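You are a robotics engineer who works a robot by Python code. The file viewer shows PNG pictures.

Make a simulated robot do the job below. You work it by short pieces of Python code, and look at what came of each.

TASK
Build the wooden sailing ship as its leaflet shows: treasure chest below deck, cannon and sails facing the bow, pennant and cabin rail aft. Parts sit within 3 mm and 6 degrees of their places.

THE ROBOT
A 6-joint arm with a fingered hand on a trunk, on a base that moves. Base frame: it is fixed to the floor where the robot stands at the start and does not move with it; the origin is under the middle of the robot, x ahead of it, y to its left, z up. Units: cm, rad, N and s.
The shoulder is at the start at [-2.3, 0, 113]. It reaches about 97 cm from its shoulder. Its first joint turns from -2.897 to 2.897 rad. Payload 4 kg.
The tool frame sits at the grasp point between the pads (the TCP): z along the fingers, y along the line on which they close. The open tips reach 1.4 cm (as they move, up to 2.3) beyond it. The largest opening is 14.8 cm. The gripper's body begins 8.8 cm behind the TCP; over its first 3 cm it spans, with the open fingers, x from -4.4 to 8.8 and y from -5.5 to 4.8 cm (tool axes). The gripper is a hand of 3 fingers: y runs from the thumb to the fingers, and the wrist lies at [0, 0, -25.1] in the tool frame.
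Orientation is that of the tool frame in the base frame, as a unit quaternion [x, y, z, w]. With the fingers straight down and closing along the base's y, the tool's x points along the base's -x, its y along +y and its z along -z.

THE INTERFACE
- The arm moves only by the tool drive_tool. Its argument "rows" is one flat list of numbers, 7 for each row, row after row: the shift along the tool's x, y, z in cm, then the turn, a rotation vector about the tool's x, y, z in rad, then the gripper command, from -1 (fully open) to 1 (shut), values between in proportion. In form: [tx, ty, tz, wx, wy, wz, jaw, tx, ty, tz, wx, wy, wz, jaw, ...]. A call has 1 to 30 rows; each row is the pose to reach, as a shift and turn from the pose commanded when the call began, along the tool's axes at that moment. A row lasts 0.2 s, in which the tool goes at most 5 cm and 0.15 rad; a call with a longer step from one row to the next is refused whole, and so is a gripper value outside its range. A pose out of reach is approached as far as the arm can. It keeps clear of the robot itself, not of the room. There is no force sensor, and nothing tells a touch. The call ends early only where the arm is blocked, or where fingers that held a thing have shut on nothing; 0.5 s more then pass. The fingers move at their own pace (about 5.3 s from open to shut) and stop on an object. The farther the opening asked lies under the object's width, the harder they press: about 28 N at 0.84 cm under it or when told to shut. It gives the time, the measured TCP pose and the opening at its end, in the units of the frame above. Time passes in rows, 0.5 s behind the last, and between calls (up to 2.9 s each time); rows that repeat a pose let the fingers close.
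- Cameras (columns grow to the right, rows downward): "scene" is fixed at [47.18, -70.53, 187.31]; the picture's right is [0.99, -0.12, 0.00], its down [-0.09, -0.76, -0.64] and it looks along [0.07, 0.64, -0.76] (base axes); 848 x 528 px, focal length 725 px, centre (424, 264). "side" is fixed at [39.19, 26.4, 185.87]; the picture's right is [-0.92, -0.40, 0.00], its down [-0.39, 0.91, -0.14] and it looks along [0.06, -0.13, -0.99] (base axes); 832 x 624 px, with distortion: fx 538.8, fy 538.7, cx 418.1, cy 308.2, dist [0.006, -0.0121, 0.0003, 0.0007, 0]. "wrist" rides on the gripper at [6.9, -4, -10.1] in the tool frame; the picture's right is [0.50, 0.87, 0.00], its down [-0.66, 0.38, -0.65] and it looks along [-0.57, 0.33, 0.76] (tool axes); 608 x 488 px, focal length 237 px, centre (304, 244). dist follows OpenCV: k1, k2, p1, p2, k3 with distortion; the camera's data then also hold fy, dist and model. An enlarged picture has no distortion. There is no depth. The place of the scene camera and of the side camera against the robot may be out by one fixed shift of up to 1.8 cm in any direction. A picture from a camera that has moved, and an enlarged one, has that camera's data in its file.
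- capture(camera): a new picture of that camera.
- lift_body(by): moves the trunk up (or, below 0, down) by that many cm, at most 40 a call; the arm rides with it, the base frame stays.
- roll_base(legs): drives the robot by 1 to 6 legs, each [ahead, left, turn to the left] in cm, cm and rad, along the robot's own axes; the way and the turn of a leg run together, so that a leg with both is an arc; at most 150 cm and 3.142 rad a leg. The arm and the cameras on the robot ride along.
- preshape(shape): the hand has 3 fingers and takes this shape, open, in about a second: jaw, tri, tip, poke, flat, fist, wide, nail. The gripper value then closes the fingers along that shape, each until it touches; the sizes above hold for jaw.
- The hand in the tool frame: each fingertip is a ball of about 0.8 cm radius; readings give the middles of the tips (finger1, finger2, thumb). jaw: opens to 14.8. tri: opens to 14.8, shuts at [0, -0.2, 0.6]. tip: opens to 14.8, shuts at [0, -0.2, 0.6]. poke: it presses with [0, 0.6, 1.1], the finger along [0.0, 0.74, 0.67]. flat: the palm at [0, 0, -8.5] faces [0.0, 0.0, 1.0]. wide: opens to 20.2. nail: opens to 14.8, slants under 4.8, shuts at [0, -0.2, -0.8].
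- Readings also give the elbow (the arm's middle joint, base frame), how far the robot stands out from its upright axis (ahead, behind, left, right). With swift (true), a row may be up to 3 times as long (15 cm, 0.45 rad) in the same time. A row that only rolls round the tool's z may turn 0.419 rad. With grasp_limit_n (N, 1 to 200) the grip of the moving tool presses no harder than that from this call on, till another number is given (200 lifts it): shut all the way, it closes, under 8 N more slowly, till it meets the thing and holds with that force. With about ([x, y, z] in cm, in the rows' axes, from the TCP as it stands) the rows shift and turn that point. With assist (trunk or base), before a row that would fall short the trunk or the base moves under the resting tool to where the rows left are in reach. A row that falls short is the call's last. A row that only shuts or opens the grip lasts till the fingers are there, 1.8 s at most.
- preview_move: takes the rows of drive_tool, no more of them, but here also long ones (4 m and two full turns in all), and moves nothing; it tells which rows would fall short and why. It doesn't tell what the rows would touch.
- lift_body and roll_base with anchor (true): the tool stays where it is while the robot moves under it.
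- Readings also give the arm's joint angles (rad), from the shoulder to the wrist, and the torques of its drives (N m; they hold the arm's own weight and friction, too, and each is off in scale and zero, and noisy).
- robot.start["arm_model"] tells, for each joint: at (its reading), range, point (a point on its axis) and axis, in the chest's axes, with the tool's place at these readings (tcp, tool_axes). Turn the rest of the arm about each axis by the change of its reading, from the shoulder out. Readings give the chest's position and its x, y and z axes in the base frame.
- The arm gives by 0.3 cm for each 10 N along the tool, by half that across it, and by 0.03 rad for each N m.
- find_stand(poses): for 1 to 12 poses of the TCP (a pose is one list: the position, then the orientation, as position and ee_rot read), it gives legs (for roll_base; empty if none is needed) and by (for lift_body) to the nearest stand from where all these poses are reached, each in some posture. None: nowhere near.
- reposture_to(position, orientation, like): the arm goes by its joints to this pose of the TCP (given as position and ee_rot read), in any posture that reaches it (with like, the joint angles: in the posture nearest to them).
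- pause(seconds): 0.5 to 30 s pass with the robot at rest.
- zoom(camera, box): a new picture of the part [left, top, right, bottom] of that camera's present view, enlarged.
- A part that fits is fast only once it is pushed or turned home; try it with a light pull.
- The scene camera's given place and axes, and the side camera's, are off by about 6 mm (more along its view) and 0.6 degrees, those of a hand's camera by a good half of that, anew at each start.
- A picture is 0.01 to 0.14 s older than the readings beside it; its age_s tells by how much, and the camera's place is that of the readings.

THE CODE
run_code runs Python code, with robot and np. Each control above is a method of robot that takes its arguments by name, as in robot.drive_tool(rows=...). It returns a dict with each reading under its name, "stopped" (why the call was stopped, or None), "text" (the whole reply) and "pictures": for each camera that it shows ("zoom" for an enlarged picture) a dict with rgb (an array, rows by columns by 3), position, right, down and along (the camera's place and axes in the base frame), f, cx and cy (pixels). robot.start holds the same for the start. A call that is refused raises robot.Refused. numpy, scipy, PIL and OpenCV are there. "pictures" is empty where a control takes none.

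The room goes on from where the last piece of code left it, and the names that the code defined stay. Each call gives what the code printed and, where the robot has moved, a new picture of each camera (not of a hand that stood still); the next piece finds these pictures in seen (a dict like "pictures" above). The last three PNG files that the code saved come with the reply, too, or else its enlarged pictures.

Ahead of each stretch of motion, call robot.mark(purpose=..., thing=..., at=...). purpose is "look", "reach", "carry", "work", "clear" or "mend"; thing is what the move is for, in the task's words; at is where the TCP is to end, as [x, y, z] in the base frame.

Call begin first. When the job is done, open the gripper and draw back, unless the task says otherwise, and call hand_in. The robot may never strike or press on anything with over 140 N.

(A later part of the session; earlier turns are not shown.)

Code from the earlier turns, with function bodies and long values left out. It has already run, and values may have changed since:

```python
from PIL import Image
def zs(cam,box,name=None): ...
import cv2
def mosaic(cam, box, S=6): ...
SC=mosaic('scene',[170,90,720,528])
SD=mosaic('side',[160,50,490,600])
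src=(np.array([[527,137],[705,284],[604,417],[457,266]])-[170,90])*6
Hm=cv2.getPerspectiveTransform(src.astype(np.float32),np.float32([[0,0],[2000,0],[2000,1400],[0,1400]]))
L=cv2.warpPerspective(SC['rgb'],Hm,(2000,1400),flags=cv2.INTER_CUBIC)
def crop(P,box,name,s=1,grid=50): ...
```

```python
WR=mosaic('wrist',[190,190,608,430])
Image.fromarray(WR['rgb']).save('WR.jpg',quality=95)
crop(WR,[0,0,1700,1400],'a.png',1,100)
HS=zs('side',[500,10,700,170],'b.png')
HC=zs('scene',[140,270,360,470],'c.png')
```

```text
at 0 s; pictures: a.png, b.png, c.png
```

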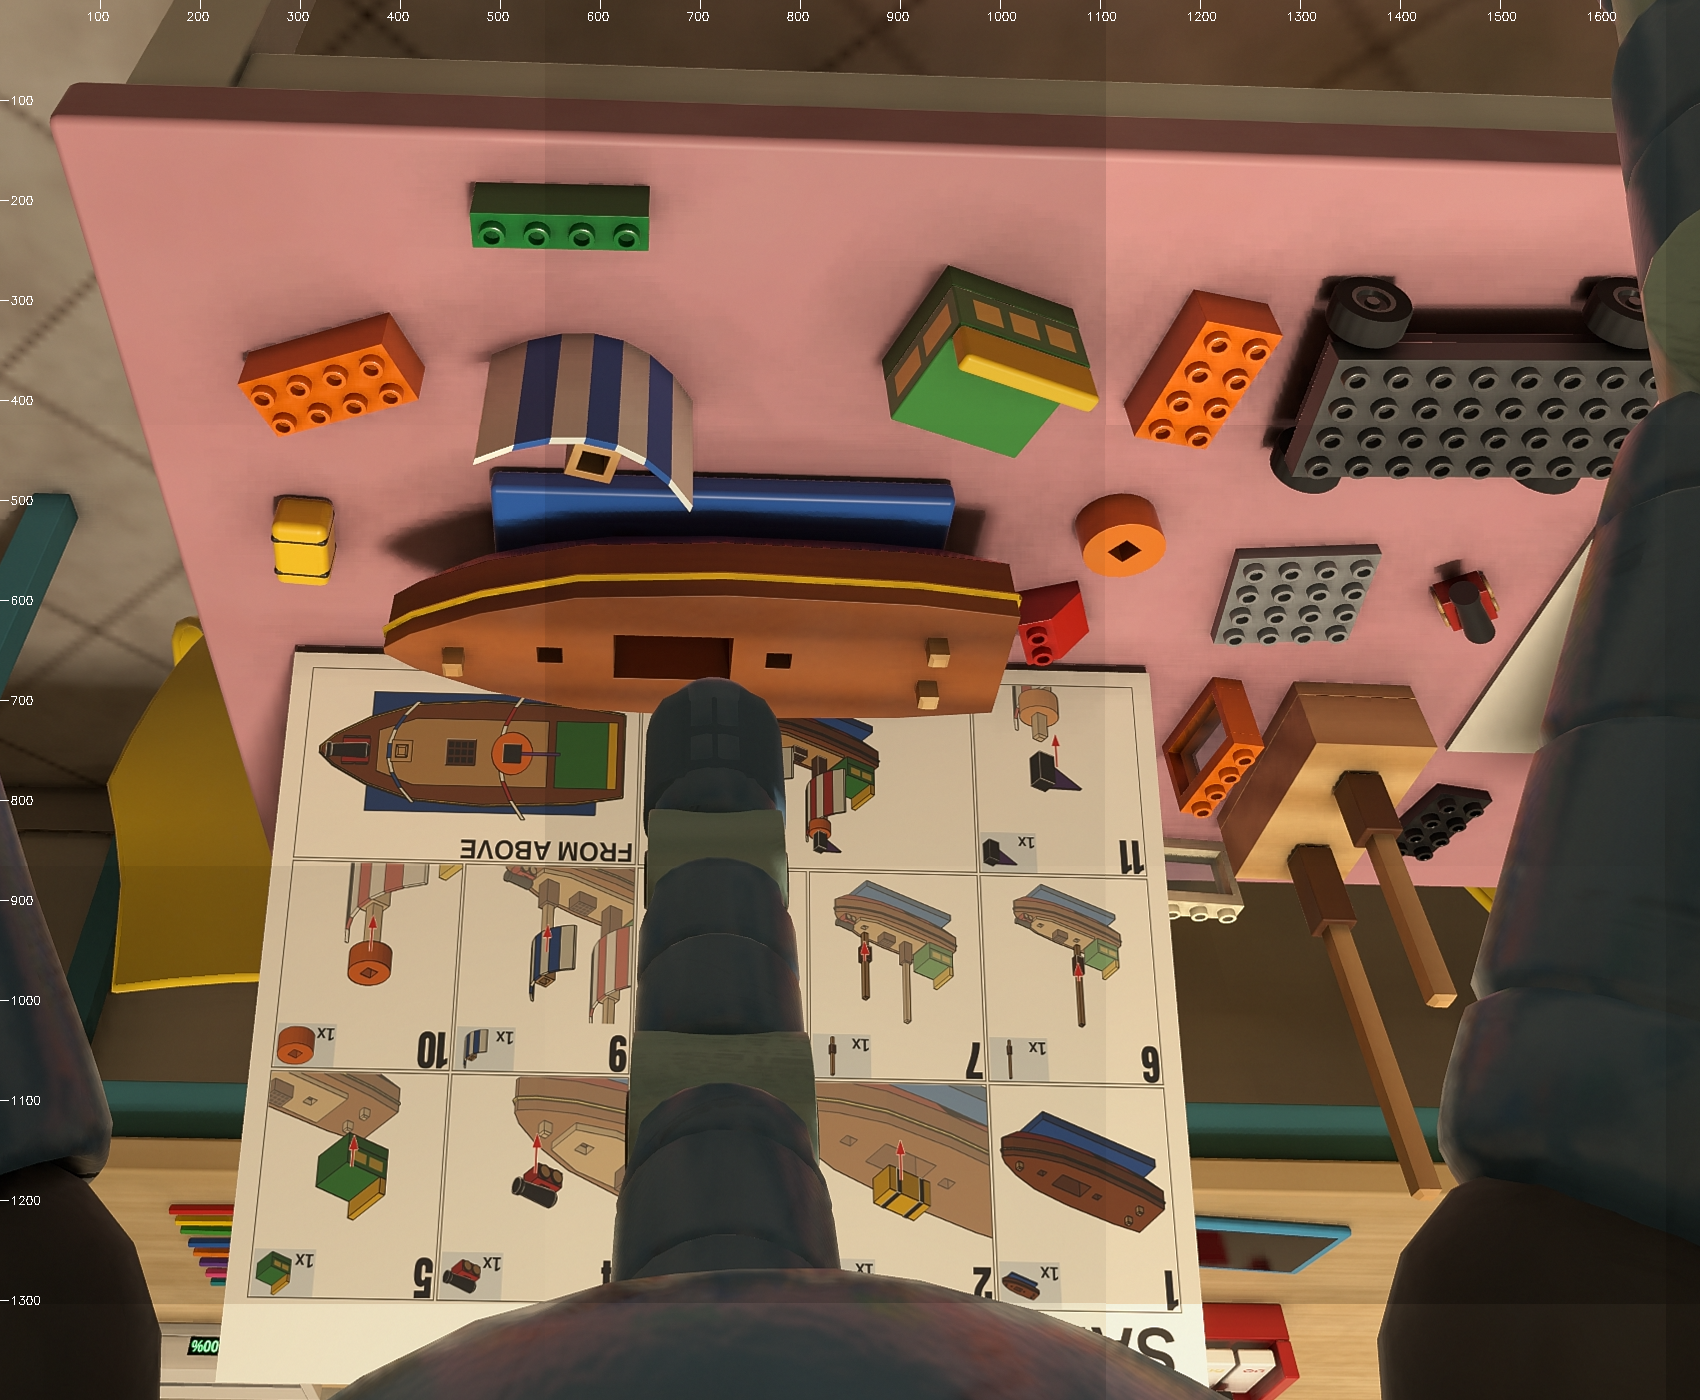

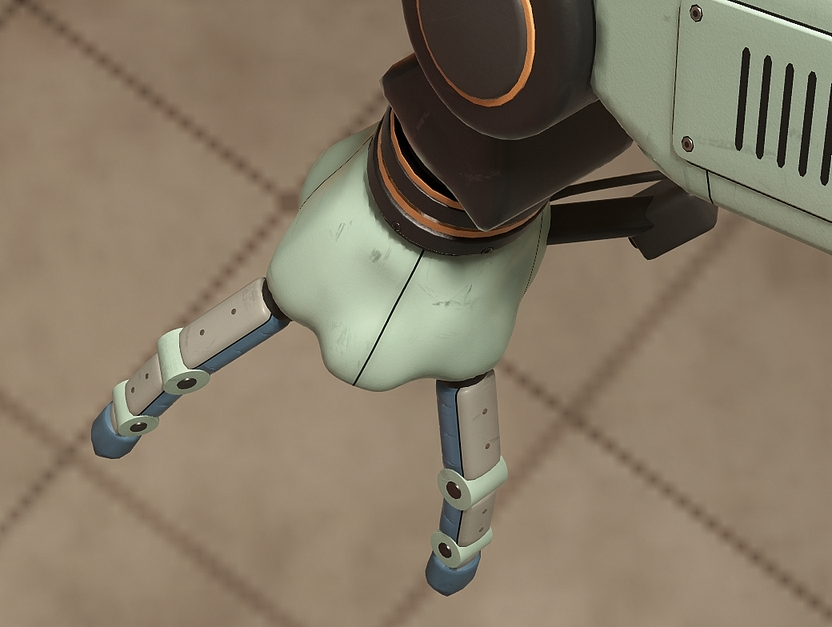

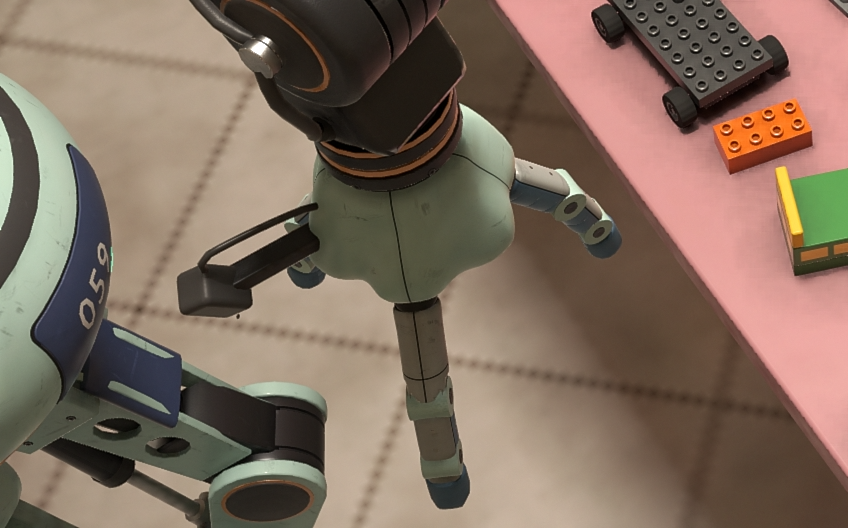

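```python
from scipy.optimize import least_squares
from scipy.spatial.transform import Rotation as Ro
np.set_printoptions(precision=3,suppress=True,linewidth=160)
def camR(P):
    M=np.array([P['right'],P['down'],P['along']]).T
    u,s,vt=np.linalg.svd(M); return u@vt
def proj(P,X,pose=None):
    R,t=pose if pose is not None else P['pose']
    c=(np.asarray(X,float)-t)@R
    return np.stack([P['f']*c[...,0]/c[...,2]+P['cx'],P['f']*c[...,1]/c[...,2]+P['cy']],-1)
def ray(P,uv,pose=None):
    R,t=pose if pose is not None else P['pose']
    d=R@np.array([(uv[0]-P['cx'])/P['f'],(uv[1]-P['cy'])/P['f'],1]); return t,d/np.linalg.norm(d)
def tri(obs):
    A=np.zeros((3,3));b=np.zeros(3)
    for P,uv in obs:
        o,d=ray(P,uv); M=np.eye(3)-np.outer(d,d); A+=M;b+=M@o
    return np.linalg.solve(A,b)
def onz(P,uv,z):
    o,d=ray(P,uv); return o+d*(z-o[2])/d[2]
for P in (SC,SD,WR,HS,HC):
    P['pose0']=(camR(P),np.array(P['position'],float)); P['pose']=P['pose0']
a=lambda x,y:(x+700,y+300); b=lambda x,y:(x+250,y+1550); c=lambda x,y:(x+1100,y+1100); d=lambda x,y:(x+250,y+250)
C={ # SD, SC, WR
'hold_bl':(a(295,507),c(980,487),(613,678)),
'hold_br':(a(384,500),c(900,538),(614,635)),
'hold_sr':(a(393,642),c(792,419),(734,638)),
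'hold_sl':(a(303,649),c(872,371),None),
'fh':(a(335,427.5),c(1001,578),(549.5,654.5)),
'mh':(a(351.5,702),c(790.5,349),(778.5,661)),
'cab1':(a(712,802),c(395,509),(891,418)),
'cab2':(a(666,954),c(352,361),(1016,458)),
'o1':(a(596,167),c(975,1103),(283,426)),
'o2':(a(636,148),c(947,1149),(262,398)),
'o3':(a(694,262),c(791,1058),(371,368)),
'o4':(a(654,281),c(821,1013),(391,396)),
'g1':(a(891,382),c(487,1047),(492,236)),
'g2':(a(904,511),c(385,917),(626,239)),
'p1':(a(695,1131),c(229,360),(1162,433)),
'p2':(a(690,1177),c(210,221+0),(1200,439)),
'p3':(a(835,1147),c(86,310),(1219,345)),
'p4':(a(830,1193),c(67,271),(1257,350)),
'nest':(a(470,1164),c(426,147),(1124,551)),
'bs':(a(675,459),c(640,739),(593,463)),
'gp1':(b(727,141),d(1077+250,528+250),(1234,637)),
'gp2':(b(866,118),d(1217,849),(1256,575)),
'gp3':(b(888,256),d(1126,765),(1364,571)),
'gp4':(b(748,280),d(1236,696),(1338,635)),
'ch1':(b(1178,388),d(795,739),None),
'ch2':(b(1322,371),d(672,806),None),
'ch3':(b(1141,54),c(137,102),(1319,469)),
'fmtop':(b(408,364),d(1388,266),(1441,1001)),
'mmtop':(b(104,373),d(1568,62),None),
'dk_f':(b(1366.5,609.5),d(541.5,716),None),
'dk_m':(b(1312.5,903.5),d(477.5,523.5),None),
'dk_c1':(b(1212,982),d(535,447),None),
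'dk_c2':(b(1379,1014),d(382,484),None),
'rs':(b(1363,1476),d(237,133),None),
'ow1':(b(1268,1125),d(430,341),None),
'ow2':(b(1191,1262),d(446,247),None),
'gq1':(b(172,893),d(1388,175),None),
'gq2':(b(319,901),d(1277,214),None),
'gq3':(b(306,1050),d(1219,140),None),
'gq4':(b(158,1044),d(1329,102),None),
'pen':(b(1384,1139),d(333,390),None),
'peg0':(a(324,304),c(1096,658),(452,667)),
'peg1':(a(314,886),c(699,163),(928,701)),
'peg2':(a(404,879),c(619,208),(939,660)),
}
C['p1']=(a(695,1131),c(229,260),(1162,433))
cams=[SD,SC,WR]
names=list(C)
X0=np.array([tri([(P,uv) for P,uv in zip(cams,C[n]) if uv]) for n in names])
st=robot.start
Rt=Ro.from_quat(st['ee_rot']).as_matrix(); tips=np.array(st['fingertips'])@Rt.T+st['position']
print(tips, proj(HS,tips),proj(HC,tips))
def pert(P,v): 
    R,t=P['pose0']; return (Ro.from_rotvec(v[:3]).as_matrix()@R,t+v[3:])
def res(x,ret=False):
    X=x[18:].reshape(-1,3); r=[]
    poses=[pert(P,x[6*i:6*i+6]) for i,P in enumerate(cams)]
    for i,P in enumerate(cams):
        uv=proj(P,X,poses[i])
        for k,n in enumerate(names):
            if C[n][i]: r+=list(uv[k]-C[n][i])
    r+=list((proj(HS,tips[1],poses[0])-(116,432))/2)+list((proj(HS,tips[0],poses[0])-(452,570))/2)
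    r+=list((proj(HC,tips[1],poses[1])-(603,239))/2)+list((proj(HC,tips[2],poses[1])-(449,490))/2)+list((proj(HC,tips[0],poses[1])-(306,269))/2)
    for i,(sr,stt) in enumerate([(.01,1.),(.01,1.),(.006,.35)]):
        r+=list(x[6*i:6*i+3]/sr)+list(x[6*i+3:6*i+6]/stt)
    return np.array(r)
s=least_squares(res,np.r_[np.zeros(18),X0.ravel()],loss='soft_l1')
print(s.x[:18].reshape(3,6)); print(np.round(s.fun,1))
for i,P in enumerate(cams): P['pose']=pert(P,s.x[6*i:6*i+6])
PT=dict(zip(names,s.x[18:].reshape(-1,3)))
for n in names: print(n,PT[n])
```

```text
[[ 27.39 -17.98 106.82]
 [ 41.59 -17.98 106.87]
 [ 34.56 -30.22 106.91]] [[423.622 548.649]
 [ 90.435 414.361]
 [364.698 217.632]] [[357.432 263.524]
 [648.199 234.462]
 [501.916 478.227]]
[[-0.007  0.003  0.003  1.31  -0.147 -1.064]
 [ 0.008 -0.003 -0.003  1.759  0.149 -1.502]
 [-0.004 -0.005  0.002 -0.281 -0.612 -0.342]]
[ 0.3 -0.5 -0.2 -0.2 -0.3 -0.3  0.2  0.1 -0.1 -0.2 -0.2 -0.3  0.2  0.  -0.4 -0.3 -0.2 -0.1 -0.2  0.2  0.7  0.3  0.   0.4  0.1 -0.   0.1 -0.3  0.4 -0.2 -0.
  0.1 -0.   0.1  0.1  0.3 -0.2 -0.4 -0.6 -0.   0.1  0.2  0.2 -0.2  0.1  0.1 -0.2  0.3  0.2  0.1  0.2  0.1  0.1 -0.2 -0.5 -0.1  0.1  0.  -0.3 -0.1 -0.1 -0.
 -0.4 -0.1 -0.4 -0.1  0.2  0.   0.4  0.1  0.4  0.1  0.5  0.2 -0.3 -0.1 -0.1 -0.   0.3  0.1 -0.4 -0.1  0.3  0.3 -0.3  0.2  0.3  0.4  0.5 -0.4 -0.1 -0.6 -0.3
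 -0.5  0.2 -0.1  0.  -0.1 -0.1 -0.5  0.2  0.4 -0.5 -0.7 -0.  -0.3 -0.2  0.2  0.4  0.  -0.1  0.1  0.1 -0.   0.2  0.2  0.7 -0.6 -0.2  0.1 -0.3 -0.2 -0.1  1.2
 -0.  -0.3 -0.5 -0.2  0.2  0.7  0.2 -1.  -0.1 -0.4 -0.6  0.4  0.2 -0.   0.3 -0.   0.3 -0.4 -0.2  1.3  0.1 -0.  -0.4  0.  -0.1  0.  -0.5  0.1 -0.5  0.   0.2
 -0.   0.5 -0.1  0.5 -0.1  0.7 -0.2 -0.3  0.1 -0.1  0.   0.4 -0.1 -0.5  0.   0.2  1.  -0.3  1.6  0.3  0.7  0.7 -0.8 -0.4 -0.8 -0.3 -0.8  0.2 -0.2 -0.2 -0.8
  0.5  0.4 -0.6 -0.8 -0.2 -0.5 -0.1  0.3  0.   0.2 -0.5  0.3  0.  -0.   0.8  0.1  0.2 -0.7 -0.2  0.2 -0.5 -0.   0.2  1.5  0.2 -0.6 -0.6 -0.2  0.3  0.8 -0.3
 -0.9 -0.6 -0.2 -0.6  0.7  0.1 -0.5  0.6  0.4  0.6  4.3  0.3  1.5  0.4  1.  -0.1  0.2  0.  -0.1 -0.3  0.7  0.2 -0.8  0.1  0.7 -0.7  0.3  0.3  1.3 -0.1 -1.1
  0.8 -0.3 -0.3  1.8  0.1 -1.5 -0.7 -0.8  0.3 -0.8 -1.7 -1. ]
hold_bl [73.112 -3.741 81.43 ]
hold_br [70.506 -5.147 81.413]
hold_sr [68.171 -0.781 81.4  ]
hold_sl [70.802  0.628 81.343]
fh [73.074 -6.802 81.418]
mh [68.557  1.65  81.409]
cab1 [56.638 -0.716 78.605]
cab2 [55.945  4.726 78.569]
o1 [ 69.925 -20.485  77.578]
o2 [ 68.92  -21.695  77.574]
o3 [ 65.288 -18.633  77.561]
o4 [ 66.311 -17.419  77.537]
g1 [ 57.21  -17.346  77.548]
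g2 [ 54.921 -13.201  77.565]
p1 [52.69   9.696 77.477]
p2 [52.21  11.221 77.503]
p3 [48.149  8.32  77.462]
p4 [47.671  9.83  77.432]
nest [59.273 13.71  77.023]
bs [ 62.26  -10.489  81.047]
gp1 [62.138 23.299 76.158]
gp2 [58.168 20.705 76.2  ]
gp3 [55.544 24.65  76.218]
gp4 [59.514 27.263 76.212]
ch1 [44.748 24.82  78.754]
ch2 [40.665 22.439 78.708]
ch3 [50.317 15.261 78.697]
fmtop [65.245 33.325 89.619]
mmtop [71.404 36.489 94.963]
dk_f [36.228 28.943 76.392]
dk_m [34.099 38.287 76.356]
dk_c1 [36.114 41.855 76.354]
dk_c2 [30.748 40.614 76.37 ]
rs [26.509 52.116 83.093]
ow1 [32.838 44.718 79.186]
ow2 [33.407 49.403 79.36 ]
gq1 [68.236 52.785 76.278]
gq2 [63.779 51.117 76.252]
gq3 [62.088 55.473 76.302]
gq4 [66.545 57.216 76.269]
pen [29.234 43.851 78.018]
peg0 [ 74.909 -10.268  82.402]
peg1 [66.823  8.01  82.287]
peg2 [64.208  6.625 82.316]
at 0 s; pictures: none, as the robot has not moved
```

```python
def around(P,X,half,s,grid=20):
    u=proj(P,X); return crop(P,[u[0]-half,u[1]-half,u[0]+half,u[1]+half],None,s,grid)
def hcat(ims,name=None):
    h=max(i.shape[0] for i in ims)
    im=np.hstack([np.pad(i,((0,h-i.shape[0]),(0,0),(0,0))) for i in ims])
    if name: Image.fromarray(im).save(name)
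    return im
def vcat(ims,name=None):
    w=max(i.shape[1] for i in ims)
    im=np.vstack([np.pad(i,((0,0),(0,w-i.shape[1]),(0,0))) for i in ims])
    if name: Image.fromarray(im).save(name)
    return im
hcat([crop(SD,[980,400,1140,560],None,4,20),crop(SC,[2230,1990,2410,2170],None,4,20),crop(WR,[230,470,380,620],None,4,20)],'a.png')
hcat([crop(SD,[1010,1900,1170,2060],None,4,20),crop(SC,[1260,810,1420,970],None,4,20),crop(WR,[1390,530,1550,690],None,4,20)],'b.png')
hcat([cv2.resize(L[280:480,1290:1450],None,fx=4,fy=4,interpolation=cv2.INTER_CUBIC),cv2.resize(L[1100:1300,1650:1940],None,fx=4,fy=4,interpolation=cv2.INTER_CUBIC)],'c.png')
```

```text
at 0 s; pictures: a.png, b.png, c.png
```

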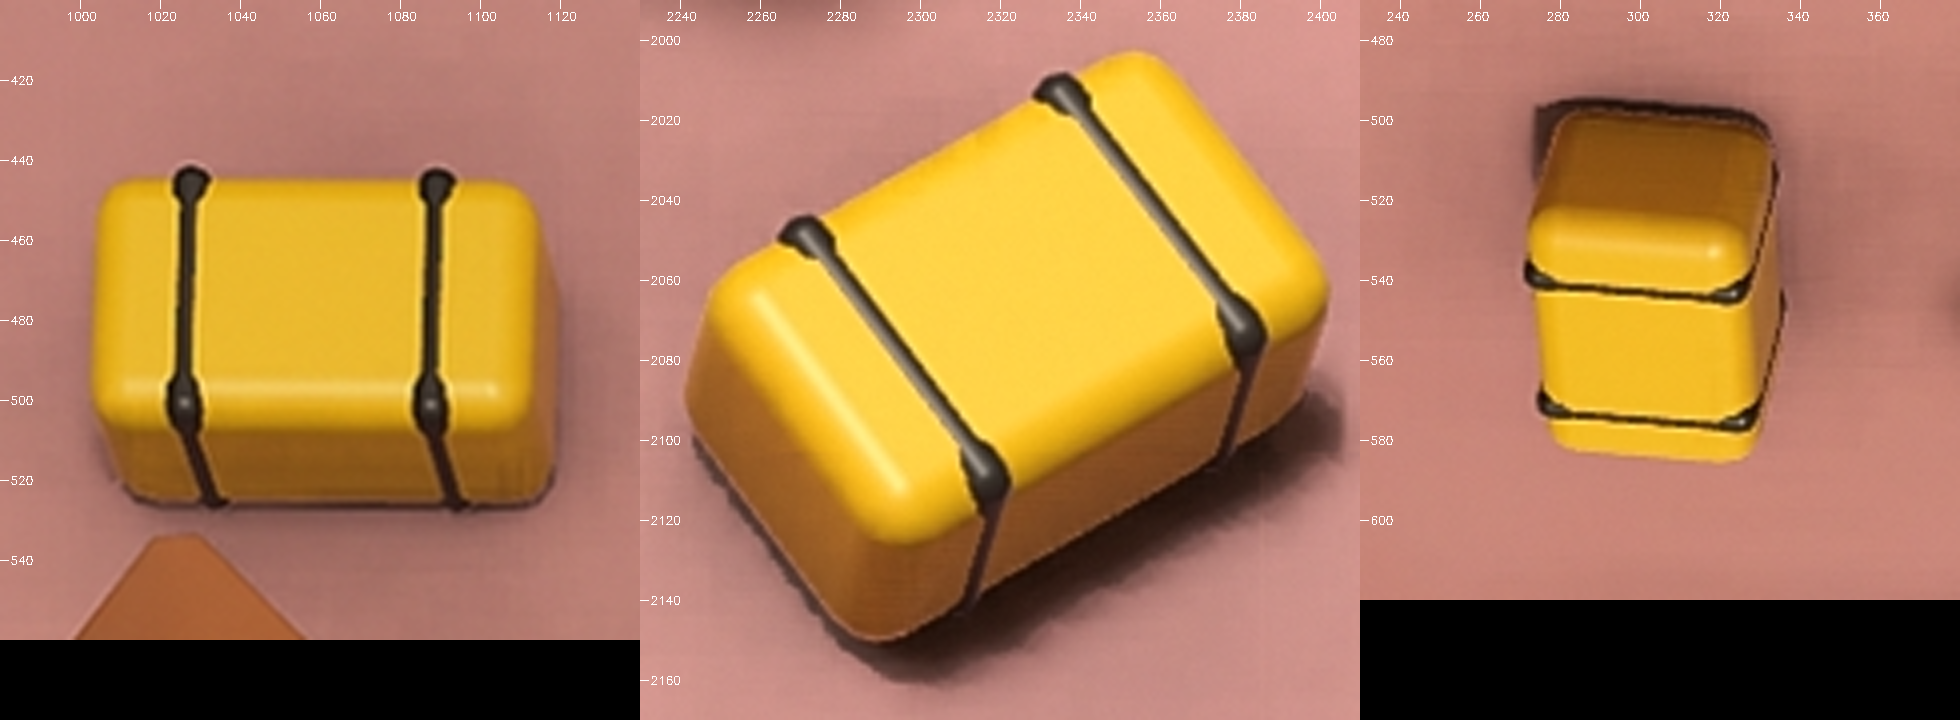

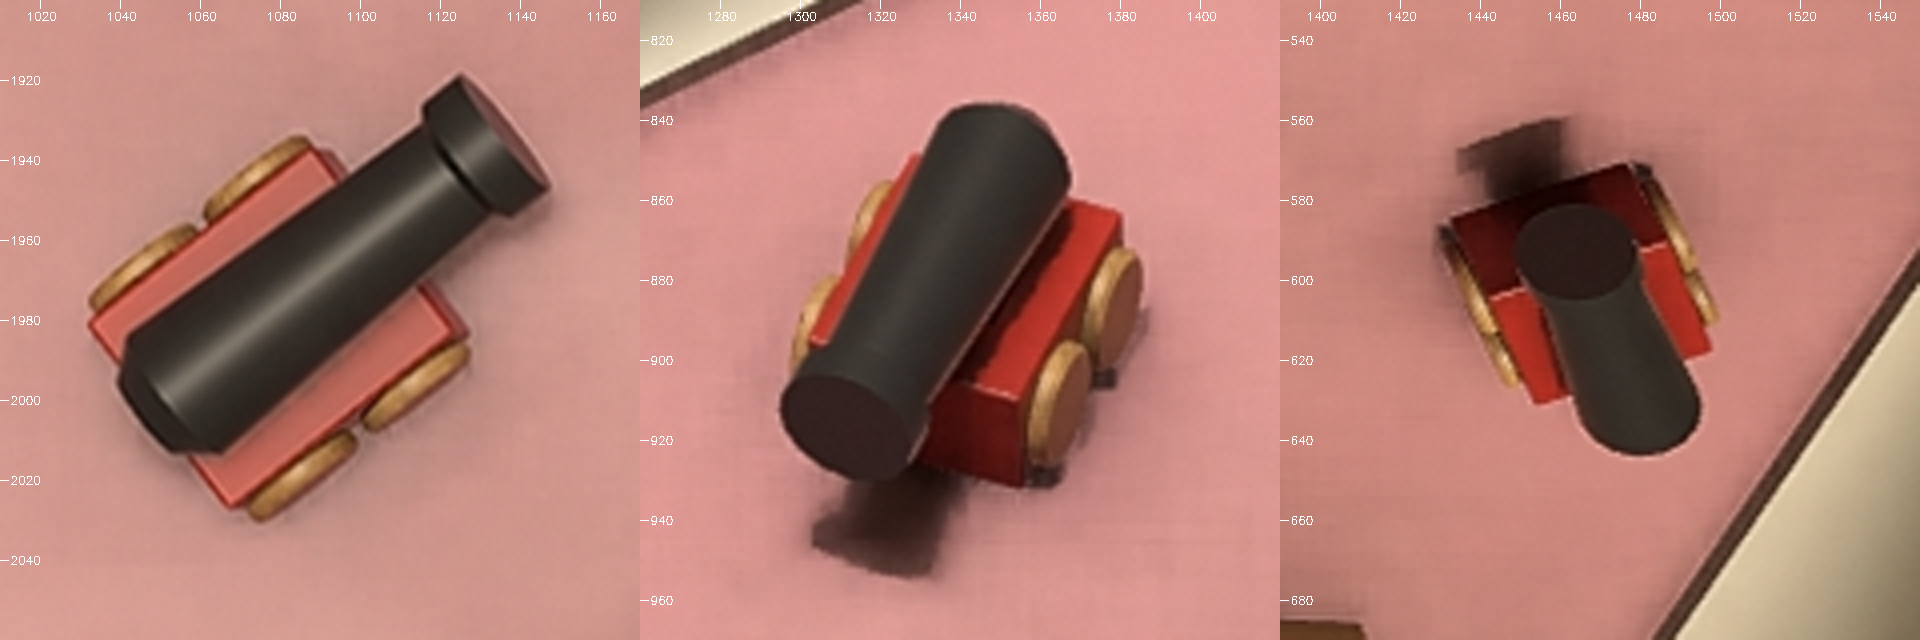

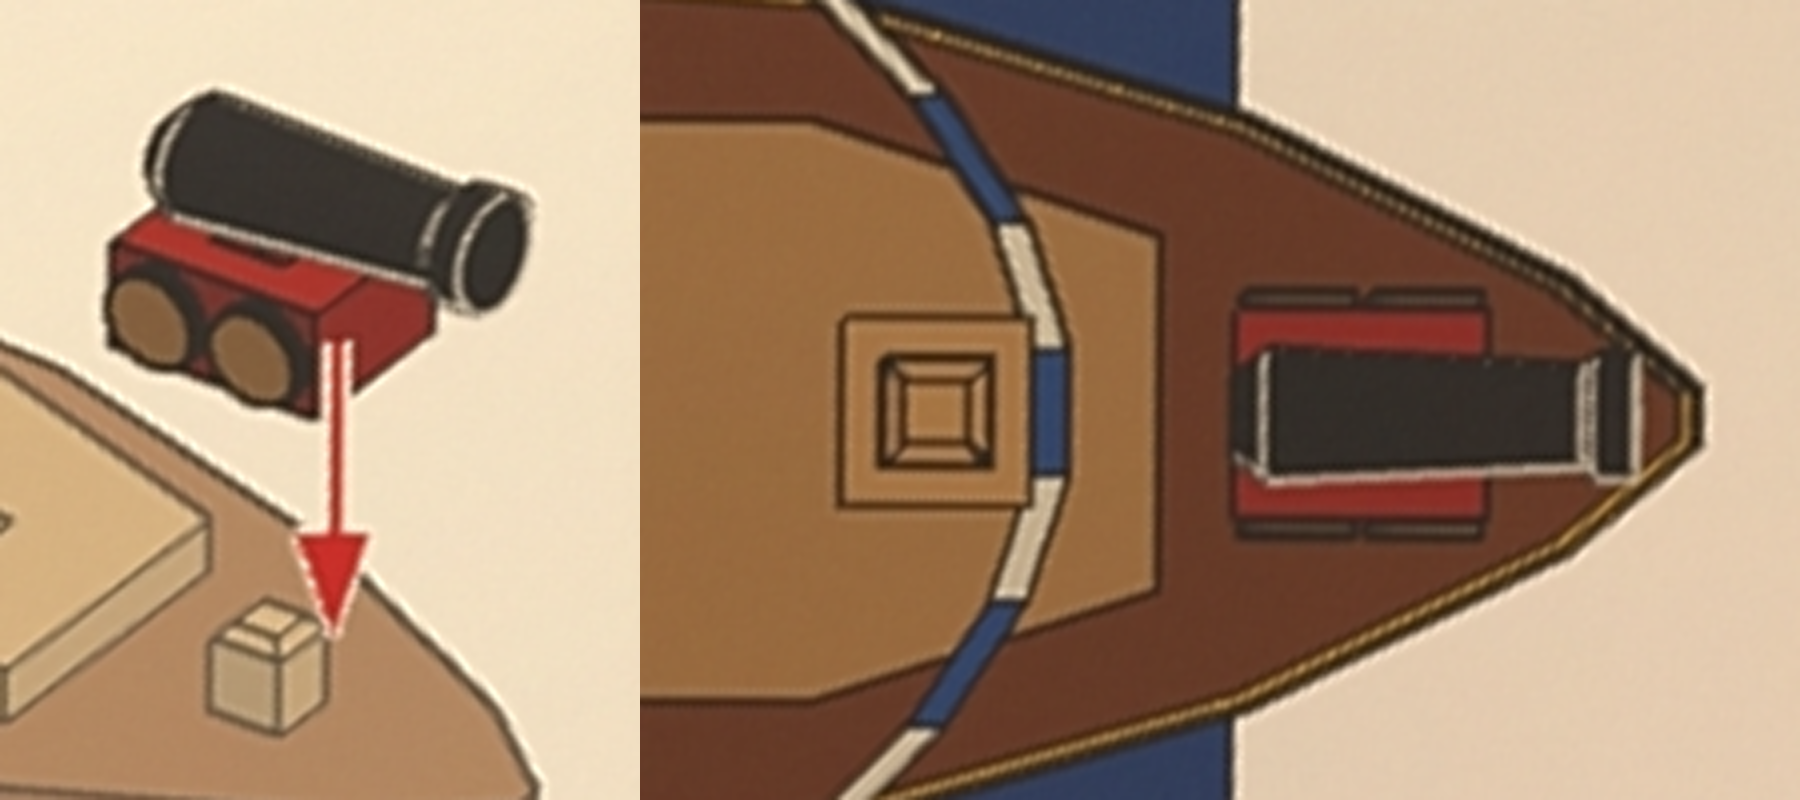

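```python
C2={
'ch_a':((1027.5,446),(2381,2071),(278,571)),
'ch_b':((1089,446.5),(2316.5,2108),(275,538.5)),
'ch_c':((1087.5,501),(2271,2049.5),(323.5,543)),
'ch_d':((1026,500.5),(2335.5,2013.5),(325,575)),
'can_fr':((1088.5,1937),(1354,909),(1442.5,604.5)),
'can_fl':((1123,1982),(1302.5,896),(1487,591)),
'can_br':((1032.5,1981),(1380.5,863),(1453.5,631)),
'can_bl':((1067.5,2026.5),(1328,849),(1497.5,618)),
'can_frb':((1093,1938),(1355,932),(1432,585)),
'muz':((1136,1933),(1313,916),(1464,593)),
'lf1':(a(117,163),c(1497,868),(295,652)),
'lf2':(b(625,59),d(1465,803),(1148,673)),
'tram1':(b(1029,545),d(873,647),None),
'cab_b':(a(817,1016),None,(1073,308)),
'cab_b2':(a(669,977),None,None),
'cab_b3':(None,c(222,607),(948,265)),
'cab_b4':(None,c(396,571),(882,361)),
'rail1':(a(849,830),c(229,510),(965,361)),
'rail2':(a(805,981),c(190,360),(1093,403)),
'blk1':(b(585,281),d(1358,588),(1320,743)),
'blk2':(b(589,462),d(1262,488),(1437,746)),
'blk1b':(b(607,287),d(1358,657),(1296,682)),
'blk3':(b(192,303),d(1661,440),None),
'holdfloor':(a(308,533),None,None),
'bs_t1':(a(662,337),c(745,853),(474,462)),
'bs_t2':(a(612,572),c(628,601),(691,508)),
'bs_b1':(None,c(733,955),(492,354)),
'rs_t1':(b(1187,1410),d(395,116),None),
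'rs_t2':(b(1550,1458),d(94,193),None),
'rs_b2':(b(1531,1380),d(139,358),None),
'rs_sb1':(b(1335,1371),d(303,305),None),
'rs_sb2':(b(1387,1377),d(258,317),None),
'rs_st1':(b(1338,1443),d(266,141),None),
'rs_st2':(b(1394,1448),d(219,153),None),
'pen_b1':(b(1364,1094),d(369,455),None),
'pen_b2':(b(1410,1103),d(328,464),None),
'pen_tip':(b(1511,1159),d(220,439),None),
'dk_n1':(b(1328,538),d(606,748),None),
'dk_n2':(b(1427,556),d(508,772),None),
}
for n,v in C2.items():
    o=[(P,uv) for P,uv in zip(cams,v) if uv]
    if len(o)>1:
        X=tri(o); PT[n]=X; print(n,X,[np.round(np.linalg.norm(proj(P,X)-uv),1) for P,uv in o])
# leaflet tops
f6=lambda P,x,y:((x-170)*6,(y-90)*6) if P is SC else ((x-160)*6,(y-50)*6)
print('ship leaflet top',tri([(SC,f6(SC,527,137)),(SD,f6(SD,176,305))]),tri([(SC,f6(SC,705,284)),(SD,f6(SD,173,61))]))
print('tram leaflet top',tri([(SC,f6(SC,415,111)),(SD,b(355,612))]))
for z in (78.6,78.8,79): print(z,onz(SD,a(308,533),z),onz(SC,c(868,425),z))
```

```text
ch_a [ 79.052 -17.526  77.244] [np.float64(0.5), np.float64(0.7), np.float64(0.1)]
ch_b [ 77.049 -18.384  77.23 ] [np.float64(0.4), np.float64(0.6), np.float64(0.3)]
ch_c [ 76.234 -16.501  77.235] [np.float64(0.3), np.float64(1.0), np.float64(0.7)]
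ch_d [ 78.243 -15.654  77.237] [np.float64(0.6), np.float64(0.7), np.float64(0.4)]
can_fr [55.232 29.267 76.458] [np.float64(0.6), np.float64(0.5), np.float64(0.2)]
can_fl [53.549 30.151 76.445] [np.float64(0.4), np.float64(1.8), np.float64(1.3)]
can_br [56.339 31.325 76.423] [np.float64(0.8), np.float64(0.5), np.float64(0.3)]
can_bl [54.625 32.21  76.442] [np.float64(0.5), np.float64(1.1), np.float64(0.7)]
can_frb [55.244 29.259 75.315] [np.float64(1.0), np.float64(0.5), np.float64(0.6)]
muz [53.762 28.513 77.118] [np.float64(0.8), np.float64(1.4), np.float64(0.7)]
lf1 [ 86.21  -14.462  75.889] [np.float64(1.8), np.float64(2.2), np.float64(0.6)]
lf2 [66.605 22.104 75.778] [np.float64(1.1), np.float64(1.7), np.float64(1.1)]
tram1 [47.403 31.516 75.593] [np.float64(2.2), np.float64(2.1)]
cab_b [50.699  3.996 75.328] [np.float64(0.5), np.float64(0.5)]
cab_b3 [51.394 -1.443 75.385] [np.float64(0.8), np.float64(0.6)]
cab_b4 [56.645 -0.769 75.376] [np.float64(0.2), np.float64(0.1)]
rail1 [51.79  -1.241 80.243] [np.float64(0.9), np.float64(0.6), np.float64(0.4)]
rail2 [51.098  4.065 80.235] [np.float64(0.2), np.float64(1.7), np.float64(1.3)]
blk1 [63.895 29.401 78.823] [np.float64(0.9), np.float64(1.8), np.float64(2.0)]
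blk2 [61.295 34.621 78.682] [np.float64(0.8), np.float64(1.7), np.float64(1.1)]
blk1b [63.928 29.391 75.358] [np.float64(0.6), np.float64(2.1), np.float64(1.7)]
blk3 [75.348 35.153 78.784] [np.float64(0.4), np.float64(0.4)]
bs_t1 [ 64.481 -14.277  81.024] [np.float64(2.0), np.float64(2.8), np.float64(0.4)]
bs_t2 [62.601 -6.058 80.98 ] [np.float64(0.9), np.float64(0.4), np.float64(0.6)]
bs_b1 [ 64.581 -14.177  74.972] [np.float64(1.5), np.float64(1.0)]
rs_t1 [32.069 52.524 82.982] [np.float64(0.1), np.float64(0.1)]
rs_t2 [21.617 49.423 83.132] [np.float64(0.4), np.float64(0.3)]
rs_b2 [21.658 49.262 75.285] [np.float64(0.7), np.float64(0.6)]
rs_sb1 [27.528 51.55  75.161] [np.float64(0.2), np.float64(0.1)]
rs_sb2 [25.914 51.041 75.208] [np.float64(0.1), np.float64(0.1)]
rs_st1 [27.555 51.557 83.096] [np.float64(0.4), np.float64(0.3)]
rs_st2 [25.958 51.    83.178] [np.float64(1.1), np.float64(1.0)]
pen_b1 [30.091 43.27  75.253] [np.float64(0.2), np.float64(0.2)]
pen_b2 [28.631 42.925 75.31 ] [np.float64(0.9), np.float64(0.8)]
pen_tip [25.131 42.974 76.922] [np.float64(0.1), np.float64(0.1)]
dk_n1 [38.331 27.318 76.32 ] [np.float64(0.8), np.float64(0.8)]
dk_n2 [35.093 26.548 76.417] [np.float64(0.6), np.float64(0.6)]
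ship leaflet top [ 79.846  29.323 101.305] [ 99.266  -7.316 101.316]
tram leaflet top [ 60.507  38.542 101.764]
78.6 [73.203 -3.873 78.6  ] [70.892  0.59  78.6  ]
78.8 [73.142 -3.816 78.8  ] [70.851  0.458 78.8  ]
79 [73.08 -3.76 79.  ] [70.811  0.326 79.   ]
at 0 s; pictures: none, as the robot has not moved
```

```python
def Rpsi(psi):
    p=np.radians(psi); y=np.array([np.cos(p),np.sin(p),0]); z=np.array([0,0,-1.]); return np.array([np.cross(y,z),y,z]).T
def pq(p,psi): return [float(v) for v in list(p)+list(Ro.from_matrix(Rpsi(psi)).as_quat())]
poses=[pq([77.6,-17,77.4],23),pq([77.6,-17,88],23),pq([74.9,-10.3,83],-62),pq([35,34,77.5],-77),pq([55,30.7,77],-118),pq([54,1.6,79],7),pq([71.4,36.5,91],28),pq([71.4,36.5,99],28),pq([26.5,52,81],107),pq([68.5,1.6,108],-62),pq([29,44,78],13),pq([62,-10.5,80],-167)]
r=robot.find_stand(poses=poses); print(r['text'])
for p in poses: print(np.round(p[:3],1),robot.find_stand(poses=[p])['text'])
zs('side',[430,180,832,520],'a.png'); zs('scene',[0,200,420,528],'b.png');
```

```text
legs: [[30.0, 7.5, 0.0], [0.0, 0.0, 0.262]]
by: 0.0
[ 77.6 -17.   77.4] legs: [[30.0, 0.0, 0.0]]
by: 0.0
[ 77.6 -17.   88. ] legs: [[22.5, -7.5, 0.0]]
by: 0.0
[ 74.9 -10.3  83. ] legs: [[22.5, 0.0, 0.0]]
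by: 0.0
[35.  34.  77.5] legs: []
by: 0.0
[55.  30.7 77. ] legs: [[7.5, 7.5, 0.0]]
by: 0.0
[54.   1.6 79. ] legs: []
by: 0.0
[71.4 36.5 91. ] legs: [[22.5, 15.0, 0.0]]
by: 0.0
[71.4 36.5 99. ] legs: [[22.5, 15.0, 0.0]]
by: 0.0
[26.5 52.  81. ] legs: [[0.0, 7.5, 0.0]]
by: 0.0
[ 68.5   1.6 108. ] legs: [[22.5, 0.0, 0.0]]
by: 0.0
[29. 44. 78.] legs: []
by: 0.0
[ 62.  -10.5  80. ] legs: [[7.5, -7.5, 0.0]]
by: 0.0
at 0 s; pictures: scene, wrist, side, a.png, b.png
```

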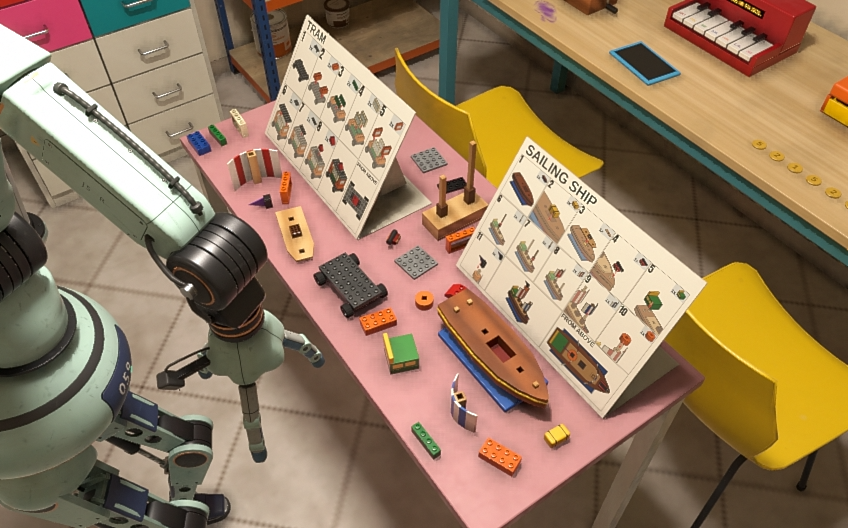

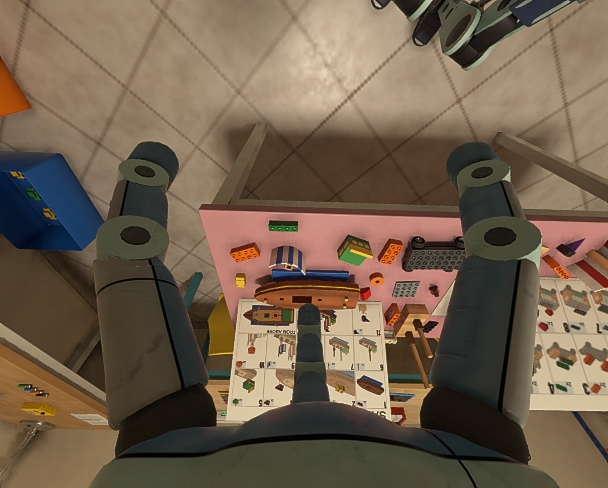

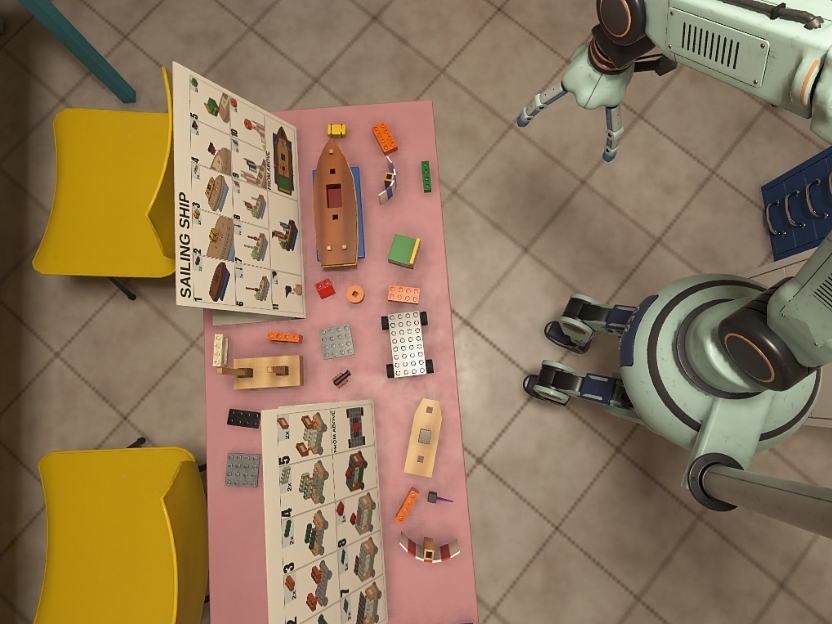

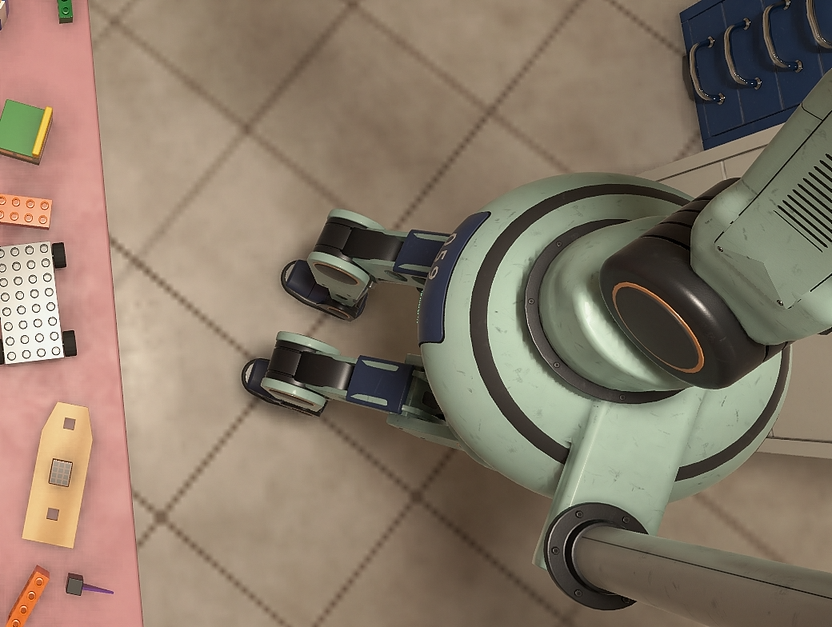

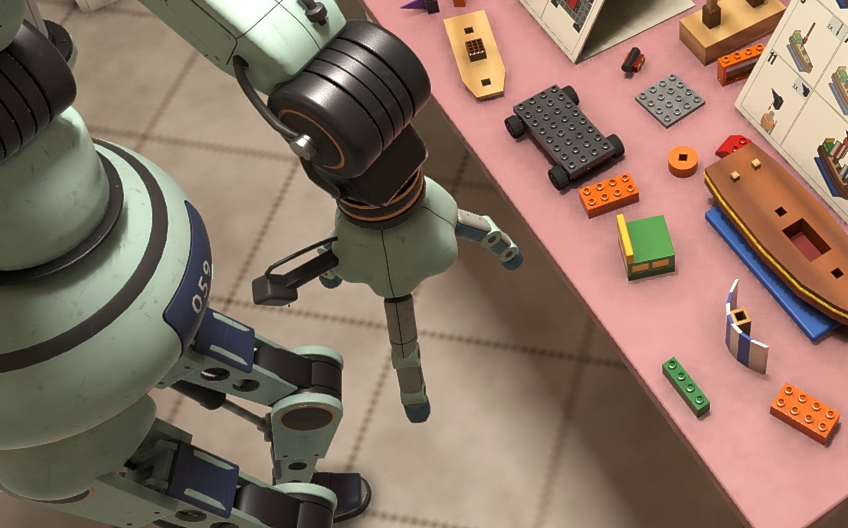

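```python
CMD={'p':np.array([34.5,-22.0,107.5]),'R':Rpsi(90),'j':-1.0}
def row(p,R,j):
    return list(CMD['R'].T@(np.array(p)-CMD['p']))+list(Ro.from_matrix(CMD['R'].T@R).as_rotvec())+[j]
for x in (55,60,63,66,68):
    r=robot.preview_move(rows=[float(v) for v in row([x,-10,90],Rpsi(23),-1)+row([x,-10,77],Rpsi(23),-1)]); print(x,r['text'])
for x in (50,55,60,63):
    r=robot.preview_move(rows=[float(v) for v in row([x,-10,106],Rpsi(-62),-1)]); print(x,r['text'])
S0=dict(robot.start['pictures']['side']);S0['pose']=SD['pose']; C0=dict(robot.start['pictures']['scene']);C0['pose']=SC['pose']
print('plate',tri([(S0,(631,325)),(C0,(122,380))]))
print('kneeL',tri([(S0,(548,378)),(C0,(197,428))]))
nrm=np.array([.882,.471,0])
for uv in [(433,101),(455,360),(478,620)]:
    X=onz(S0,uv,75.3); print('edge',X,X@nrm)
for z in (75,80,85):
    print(z,[onz(S0,uv,z) for uv in [(621,365),(660,432),(715,273),(822,370)]])
print('pole',onz(S0,(716,481),92))
```

```text
55 every row is in reach
fingertips at the last pose, as now bent (base frame): [[56.0, -1.9, 76.3], [61.5, -14.9, 76.3], [47.4, -13.2, 76.3]]
60 every row is in reach
fingertips at the last pose, as now bent (base frame): [[61.0, -1.9, 76.3], [66.5, -14.9, 76.3], [52.4, -13.2, 76.3]]
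63 every row is in reach
fingertips at the last pose, as now bent (base frame): [[64.0, -1.9, 76.3], [69.5, -14.9, 76.3], [55.4, -13.2, 76.3]]
66 every row is in reach
fingertips at the last pose, as now bent (base frame): [[67.0, -1.9, 76.3], [72.5, -14.9, 76.3], [58.4, -13.2, 76.3]]
68 every row is in reach
fingertips at the last pose, as now bent (base frame): [[69.0, -1.9, 76.3], [74.5, -14.9, 76.3], [60.4, -13.2, 76.3]]
50 every row is in reach
fingertips at the last pose, as now bent (base frame): [[58.2, -10.3, 105.3], [45.6, -17.0, 105.3], [46.1, -2.8, 105.3]]
55 every row is in reach
fingertips at the last pose, as now bent (base frame): [[63.2, -10.3, 105.3], [50.6, -17.0, 105.3], [51.1, -2.8, 105.3]]
60 every row is in reach
fingertips at the last pose, as now bent (base frame): [[68.2, -10.3, 105.3], [55.6, -17.0, 105.3], [56.1, -2.8, 105.3]]
63 every row is in reach
fingertips at the last pose, as now bent (base frame): [[71.2, -10.3, 105.3], [58.6, -17.0, 105.3], [59.1, -2.8, 105.3]]
plate [ 7.155 -1.441 82.05 ]
kneeL [ 9.638  9.908 43.598]
edge [ 61.72  -32.149  75.3  ] 39.29471384993115
edge [35.363 17.766 75.3  ] 39.558355153610364
edge [12.237 61.195 75.3  ] 39.61540118469476
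75 [array([ 4.006,  5.184, 75.   ]), array([-7.789, 14.573, 75.   ]), array([ -7.362, -20.625,  75.   ]), array([-33.913, -10.24 ,  75.   ])]
80 [array([ 5.668,  6.144, 80.   ]), array([-5.59 , 15.105, 80.   ]), array([ -5.182, -18.49 ,  80.   ]), array([-30.525,  -8.578,  80.   ])]
85 [array([ 7.33 ,  7.103, 85.   ]), array([-3.391, 15.637, 85.   ]), array([ -3.003, -16.356,  85.   ]), array([-27.137,  -6.916,  85.   ])]
pole [-11.597  20.18   92.   ]
at 0 s; pictures: scene, wrist, side
```

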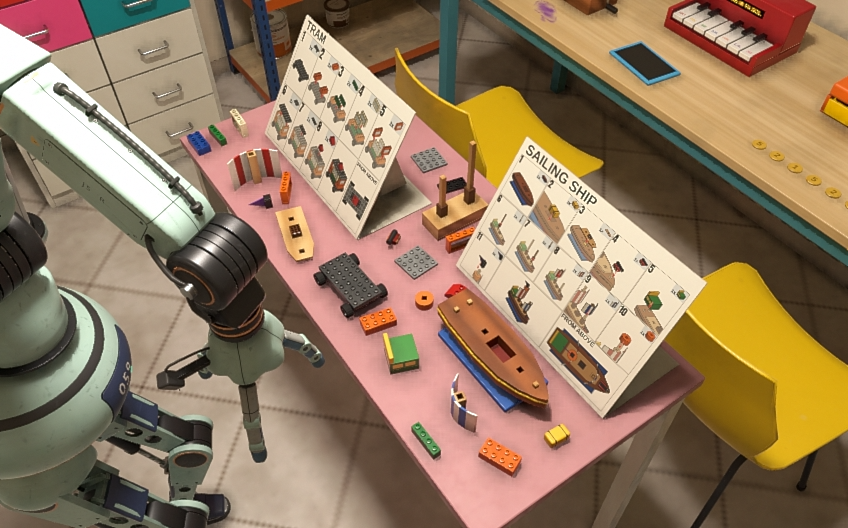

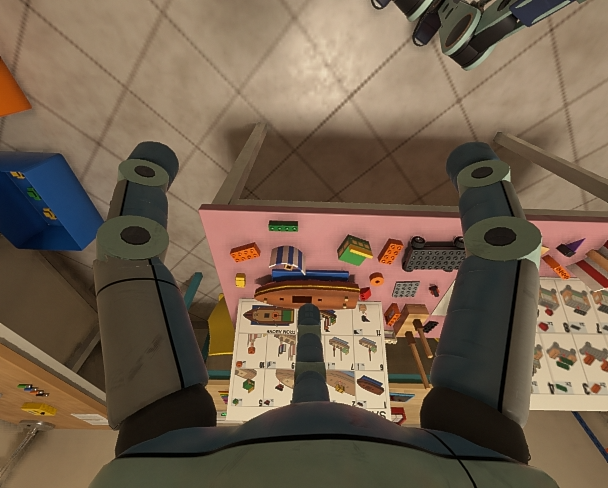

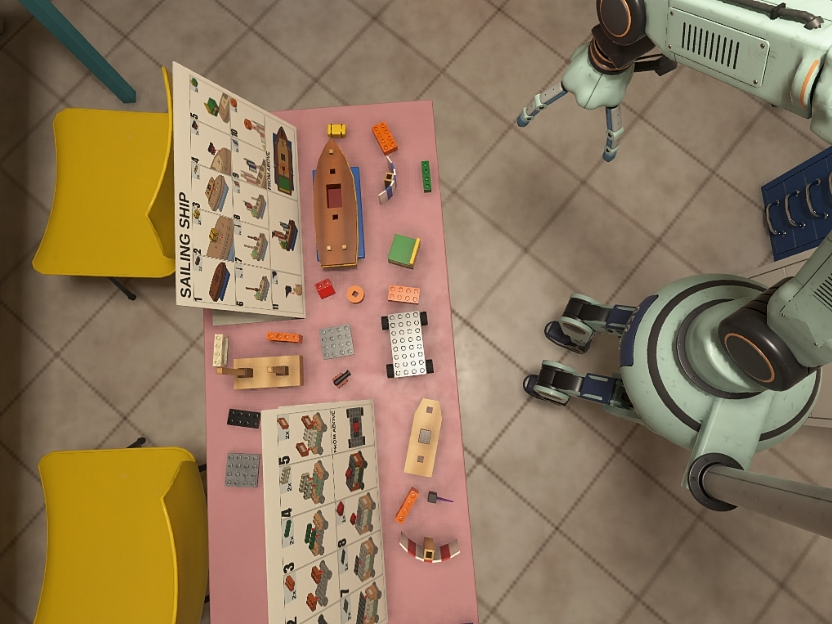

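```python
robot.mark(purpose='reach',thing='treasure chest',at=[61,-5.5,107.5])
r=robot.roll_base(legs=[[22.2,2.3,0.3]]); print(r['text'])
for k,v in r['pictures'].items(): print(k,{a_:b_ for a_,b_ in v.items() if a_!='rgb'})
LAST=r
```

```text
clock: 2.0
position: [60.48, -5.65, 107.22]
ee_rot: [-0.146, 0.989, -0.001, 0.001]
width: 14.81
shape: jaw
fingertips: [[7.09, 4.07, 0.63], [-7.11, 4.07, 0.58], [-0.08, -8.17, 0.54]]
joint angles: [0.574, 0.117, 0.0, 1.939, 0.084, 0.979, -2.189]
joint torques: [0.94, -14.58, 0.59, -4.32, -0.06, -0.07, -0.07]
elbow: [31.56, 4.01, 148.58]
trunk travel left (down, up): [-27.9, 3.8]
robot x, y, heading: [21.28, 5.45, 0.295]
stands out: [42.8, 27.4, 33.7, 31.1]
chest position: [15.93, 4.01, 113.31]
chest axes: [[0.9492, 0.2875, -0.128], [-0.2899, 0.9571, 0.0], [0.1225, 0.0371, 0.9918]]
at 2 s; pictures: scene, wrist, side
```

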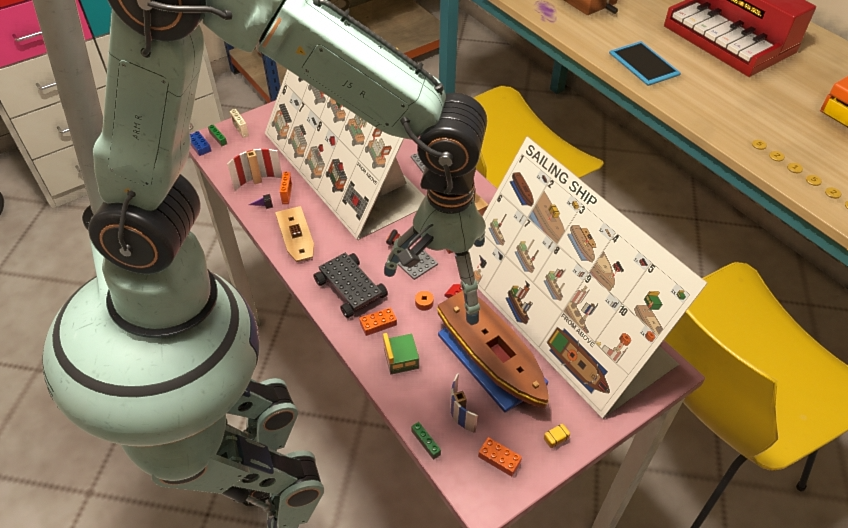

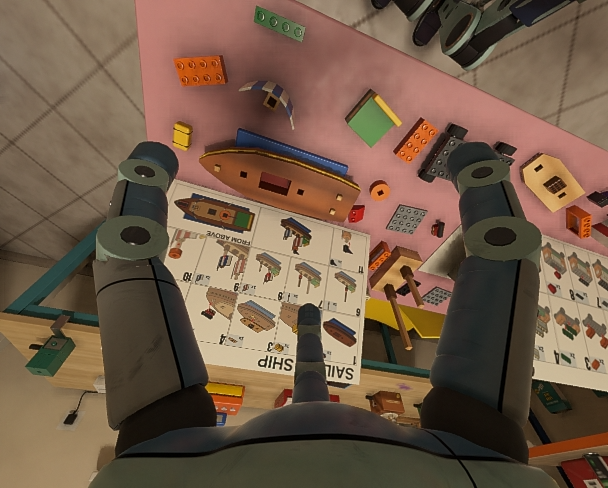

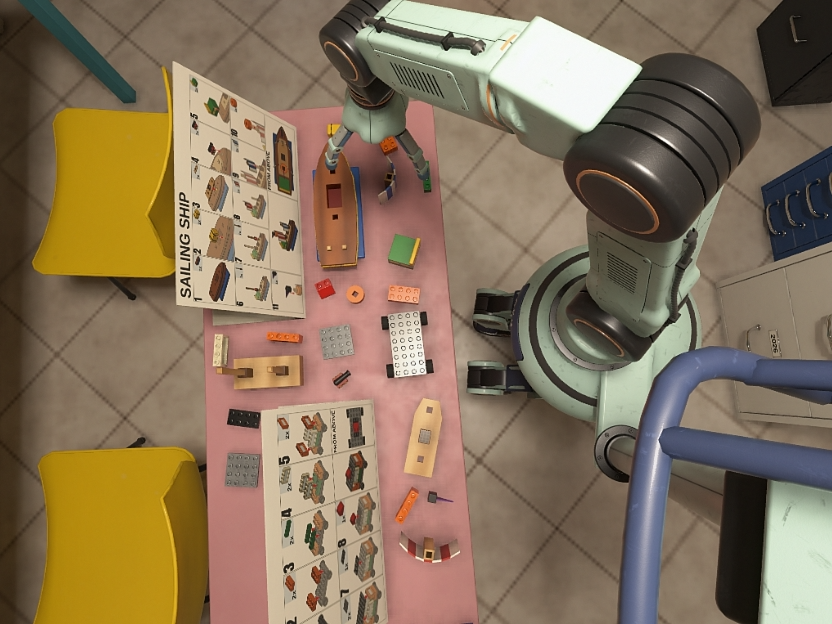

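```python
import time
t=time.time()
W1=mosaic('wrist',[140,0,608,360])
print(time.time()-t,{k:W1[k] for k in ('position','right','down','along')})
W1['pose0']=(camR(W1),np.array(W1['position']));W1['pose']=W1['pose0']
crop(W1,[100,0,2000,1500],'a.png',1,100)
crop(W1,[1300,700,2808,2160],'b.png',1,100)
```

```text
20.684956550598145 {'position': array([ 55.25, -11.43, 117.64]), 'right': array([-0.729,  0.684,  0.001]), 'down': array([0.518, 0.551, 0.654]), 'along': array([ 0.448,  0.477, -0.756])}
at 2 s; pictures: a.png, b.png
```

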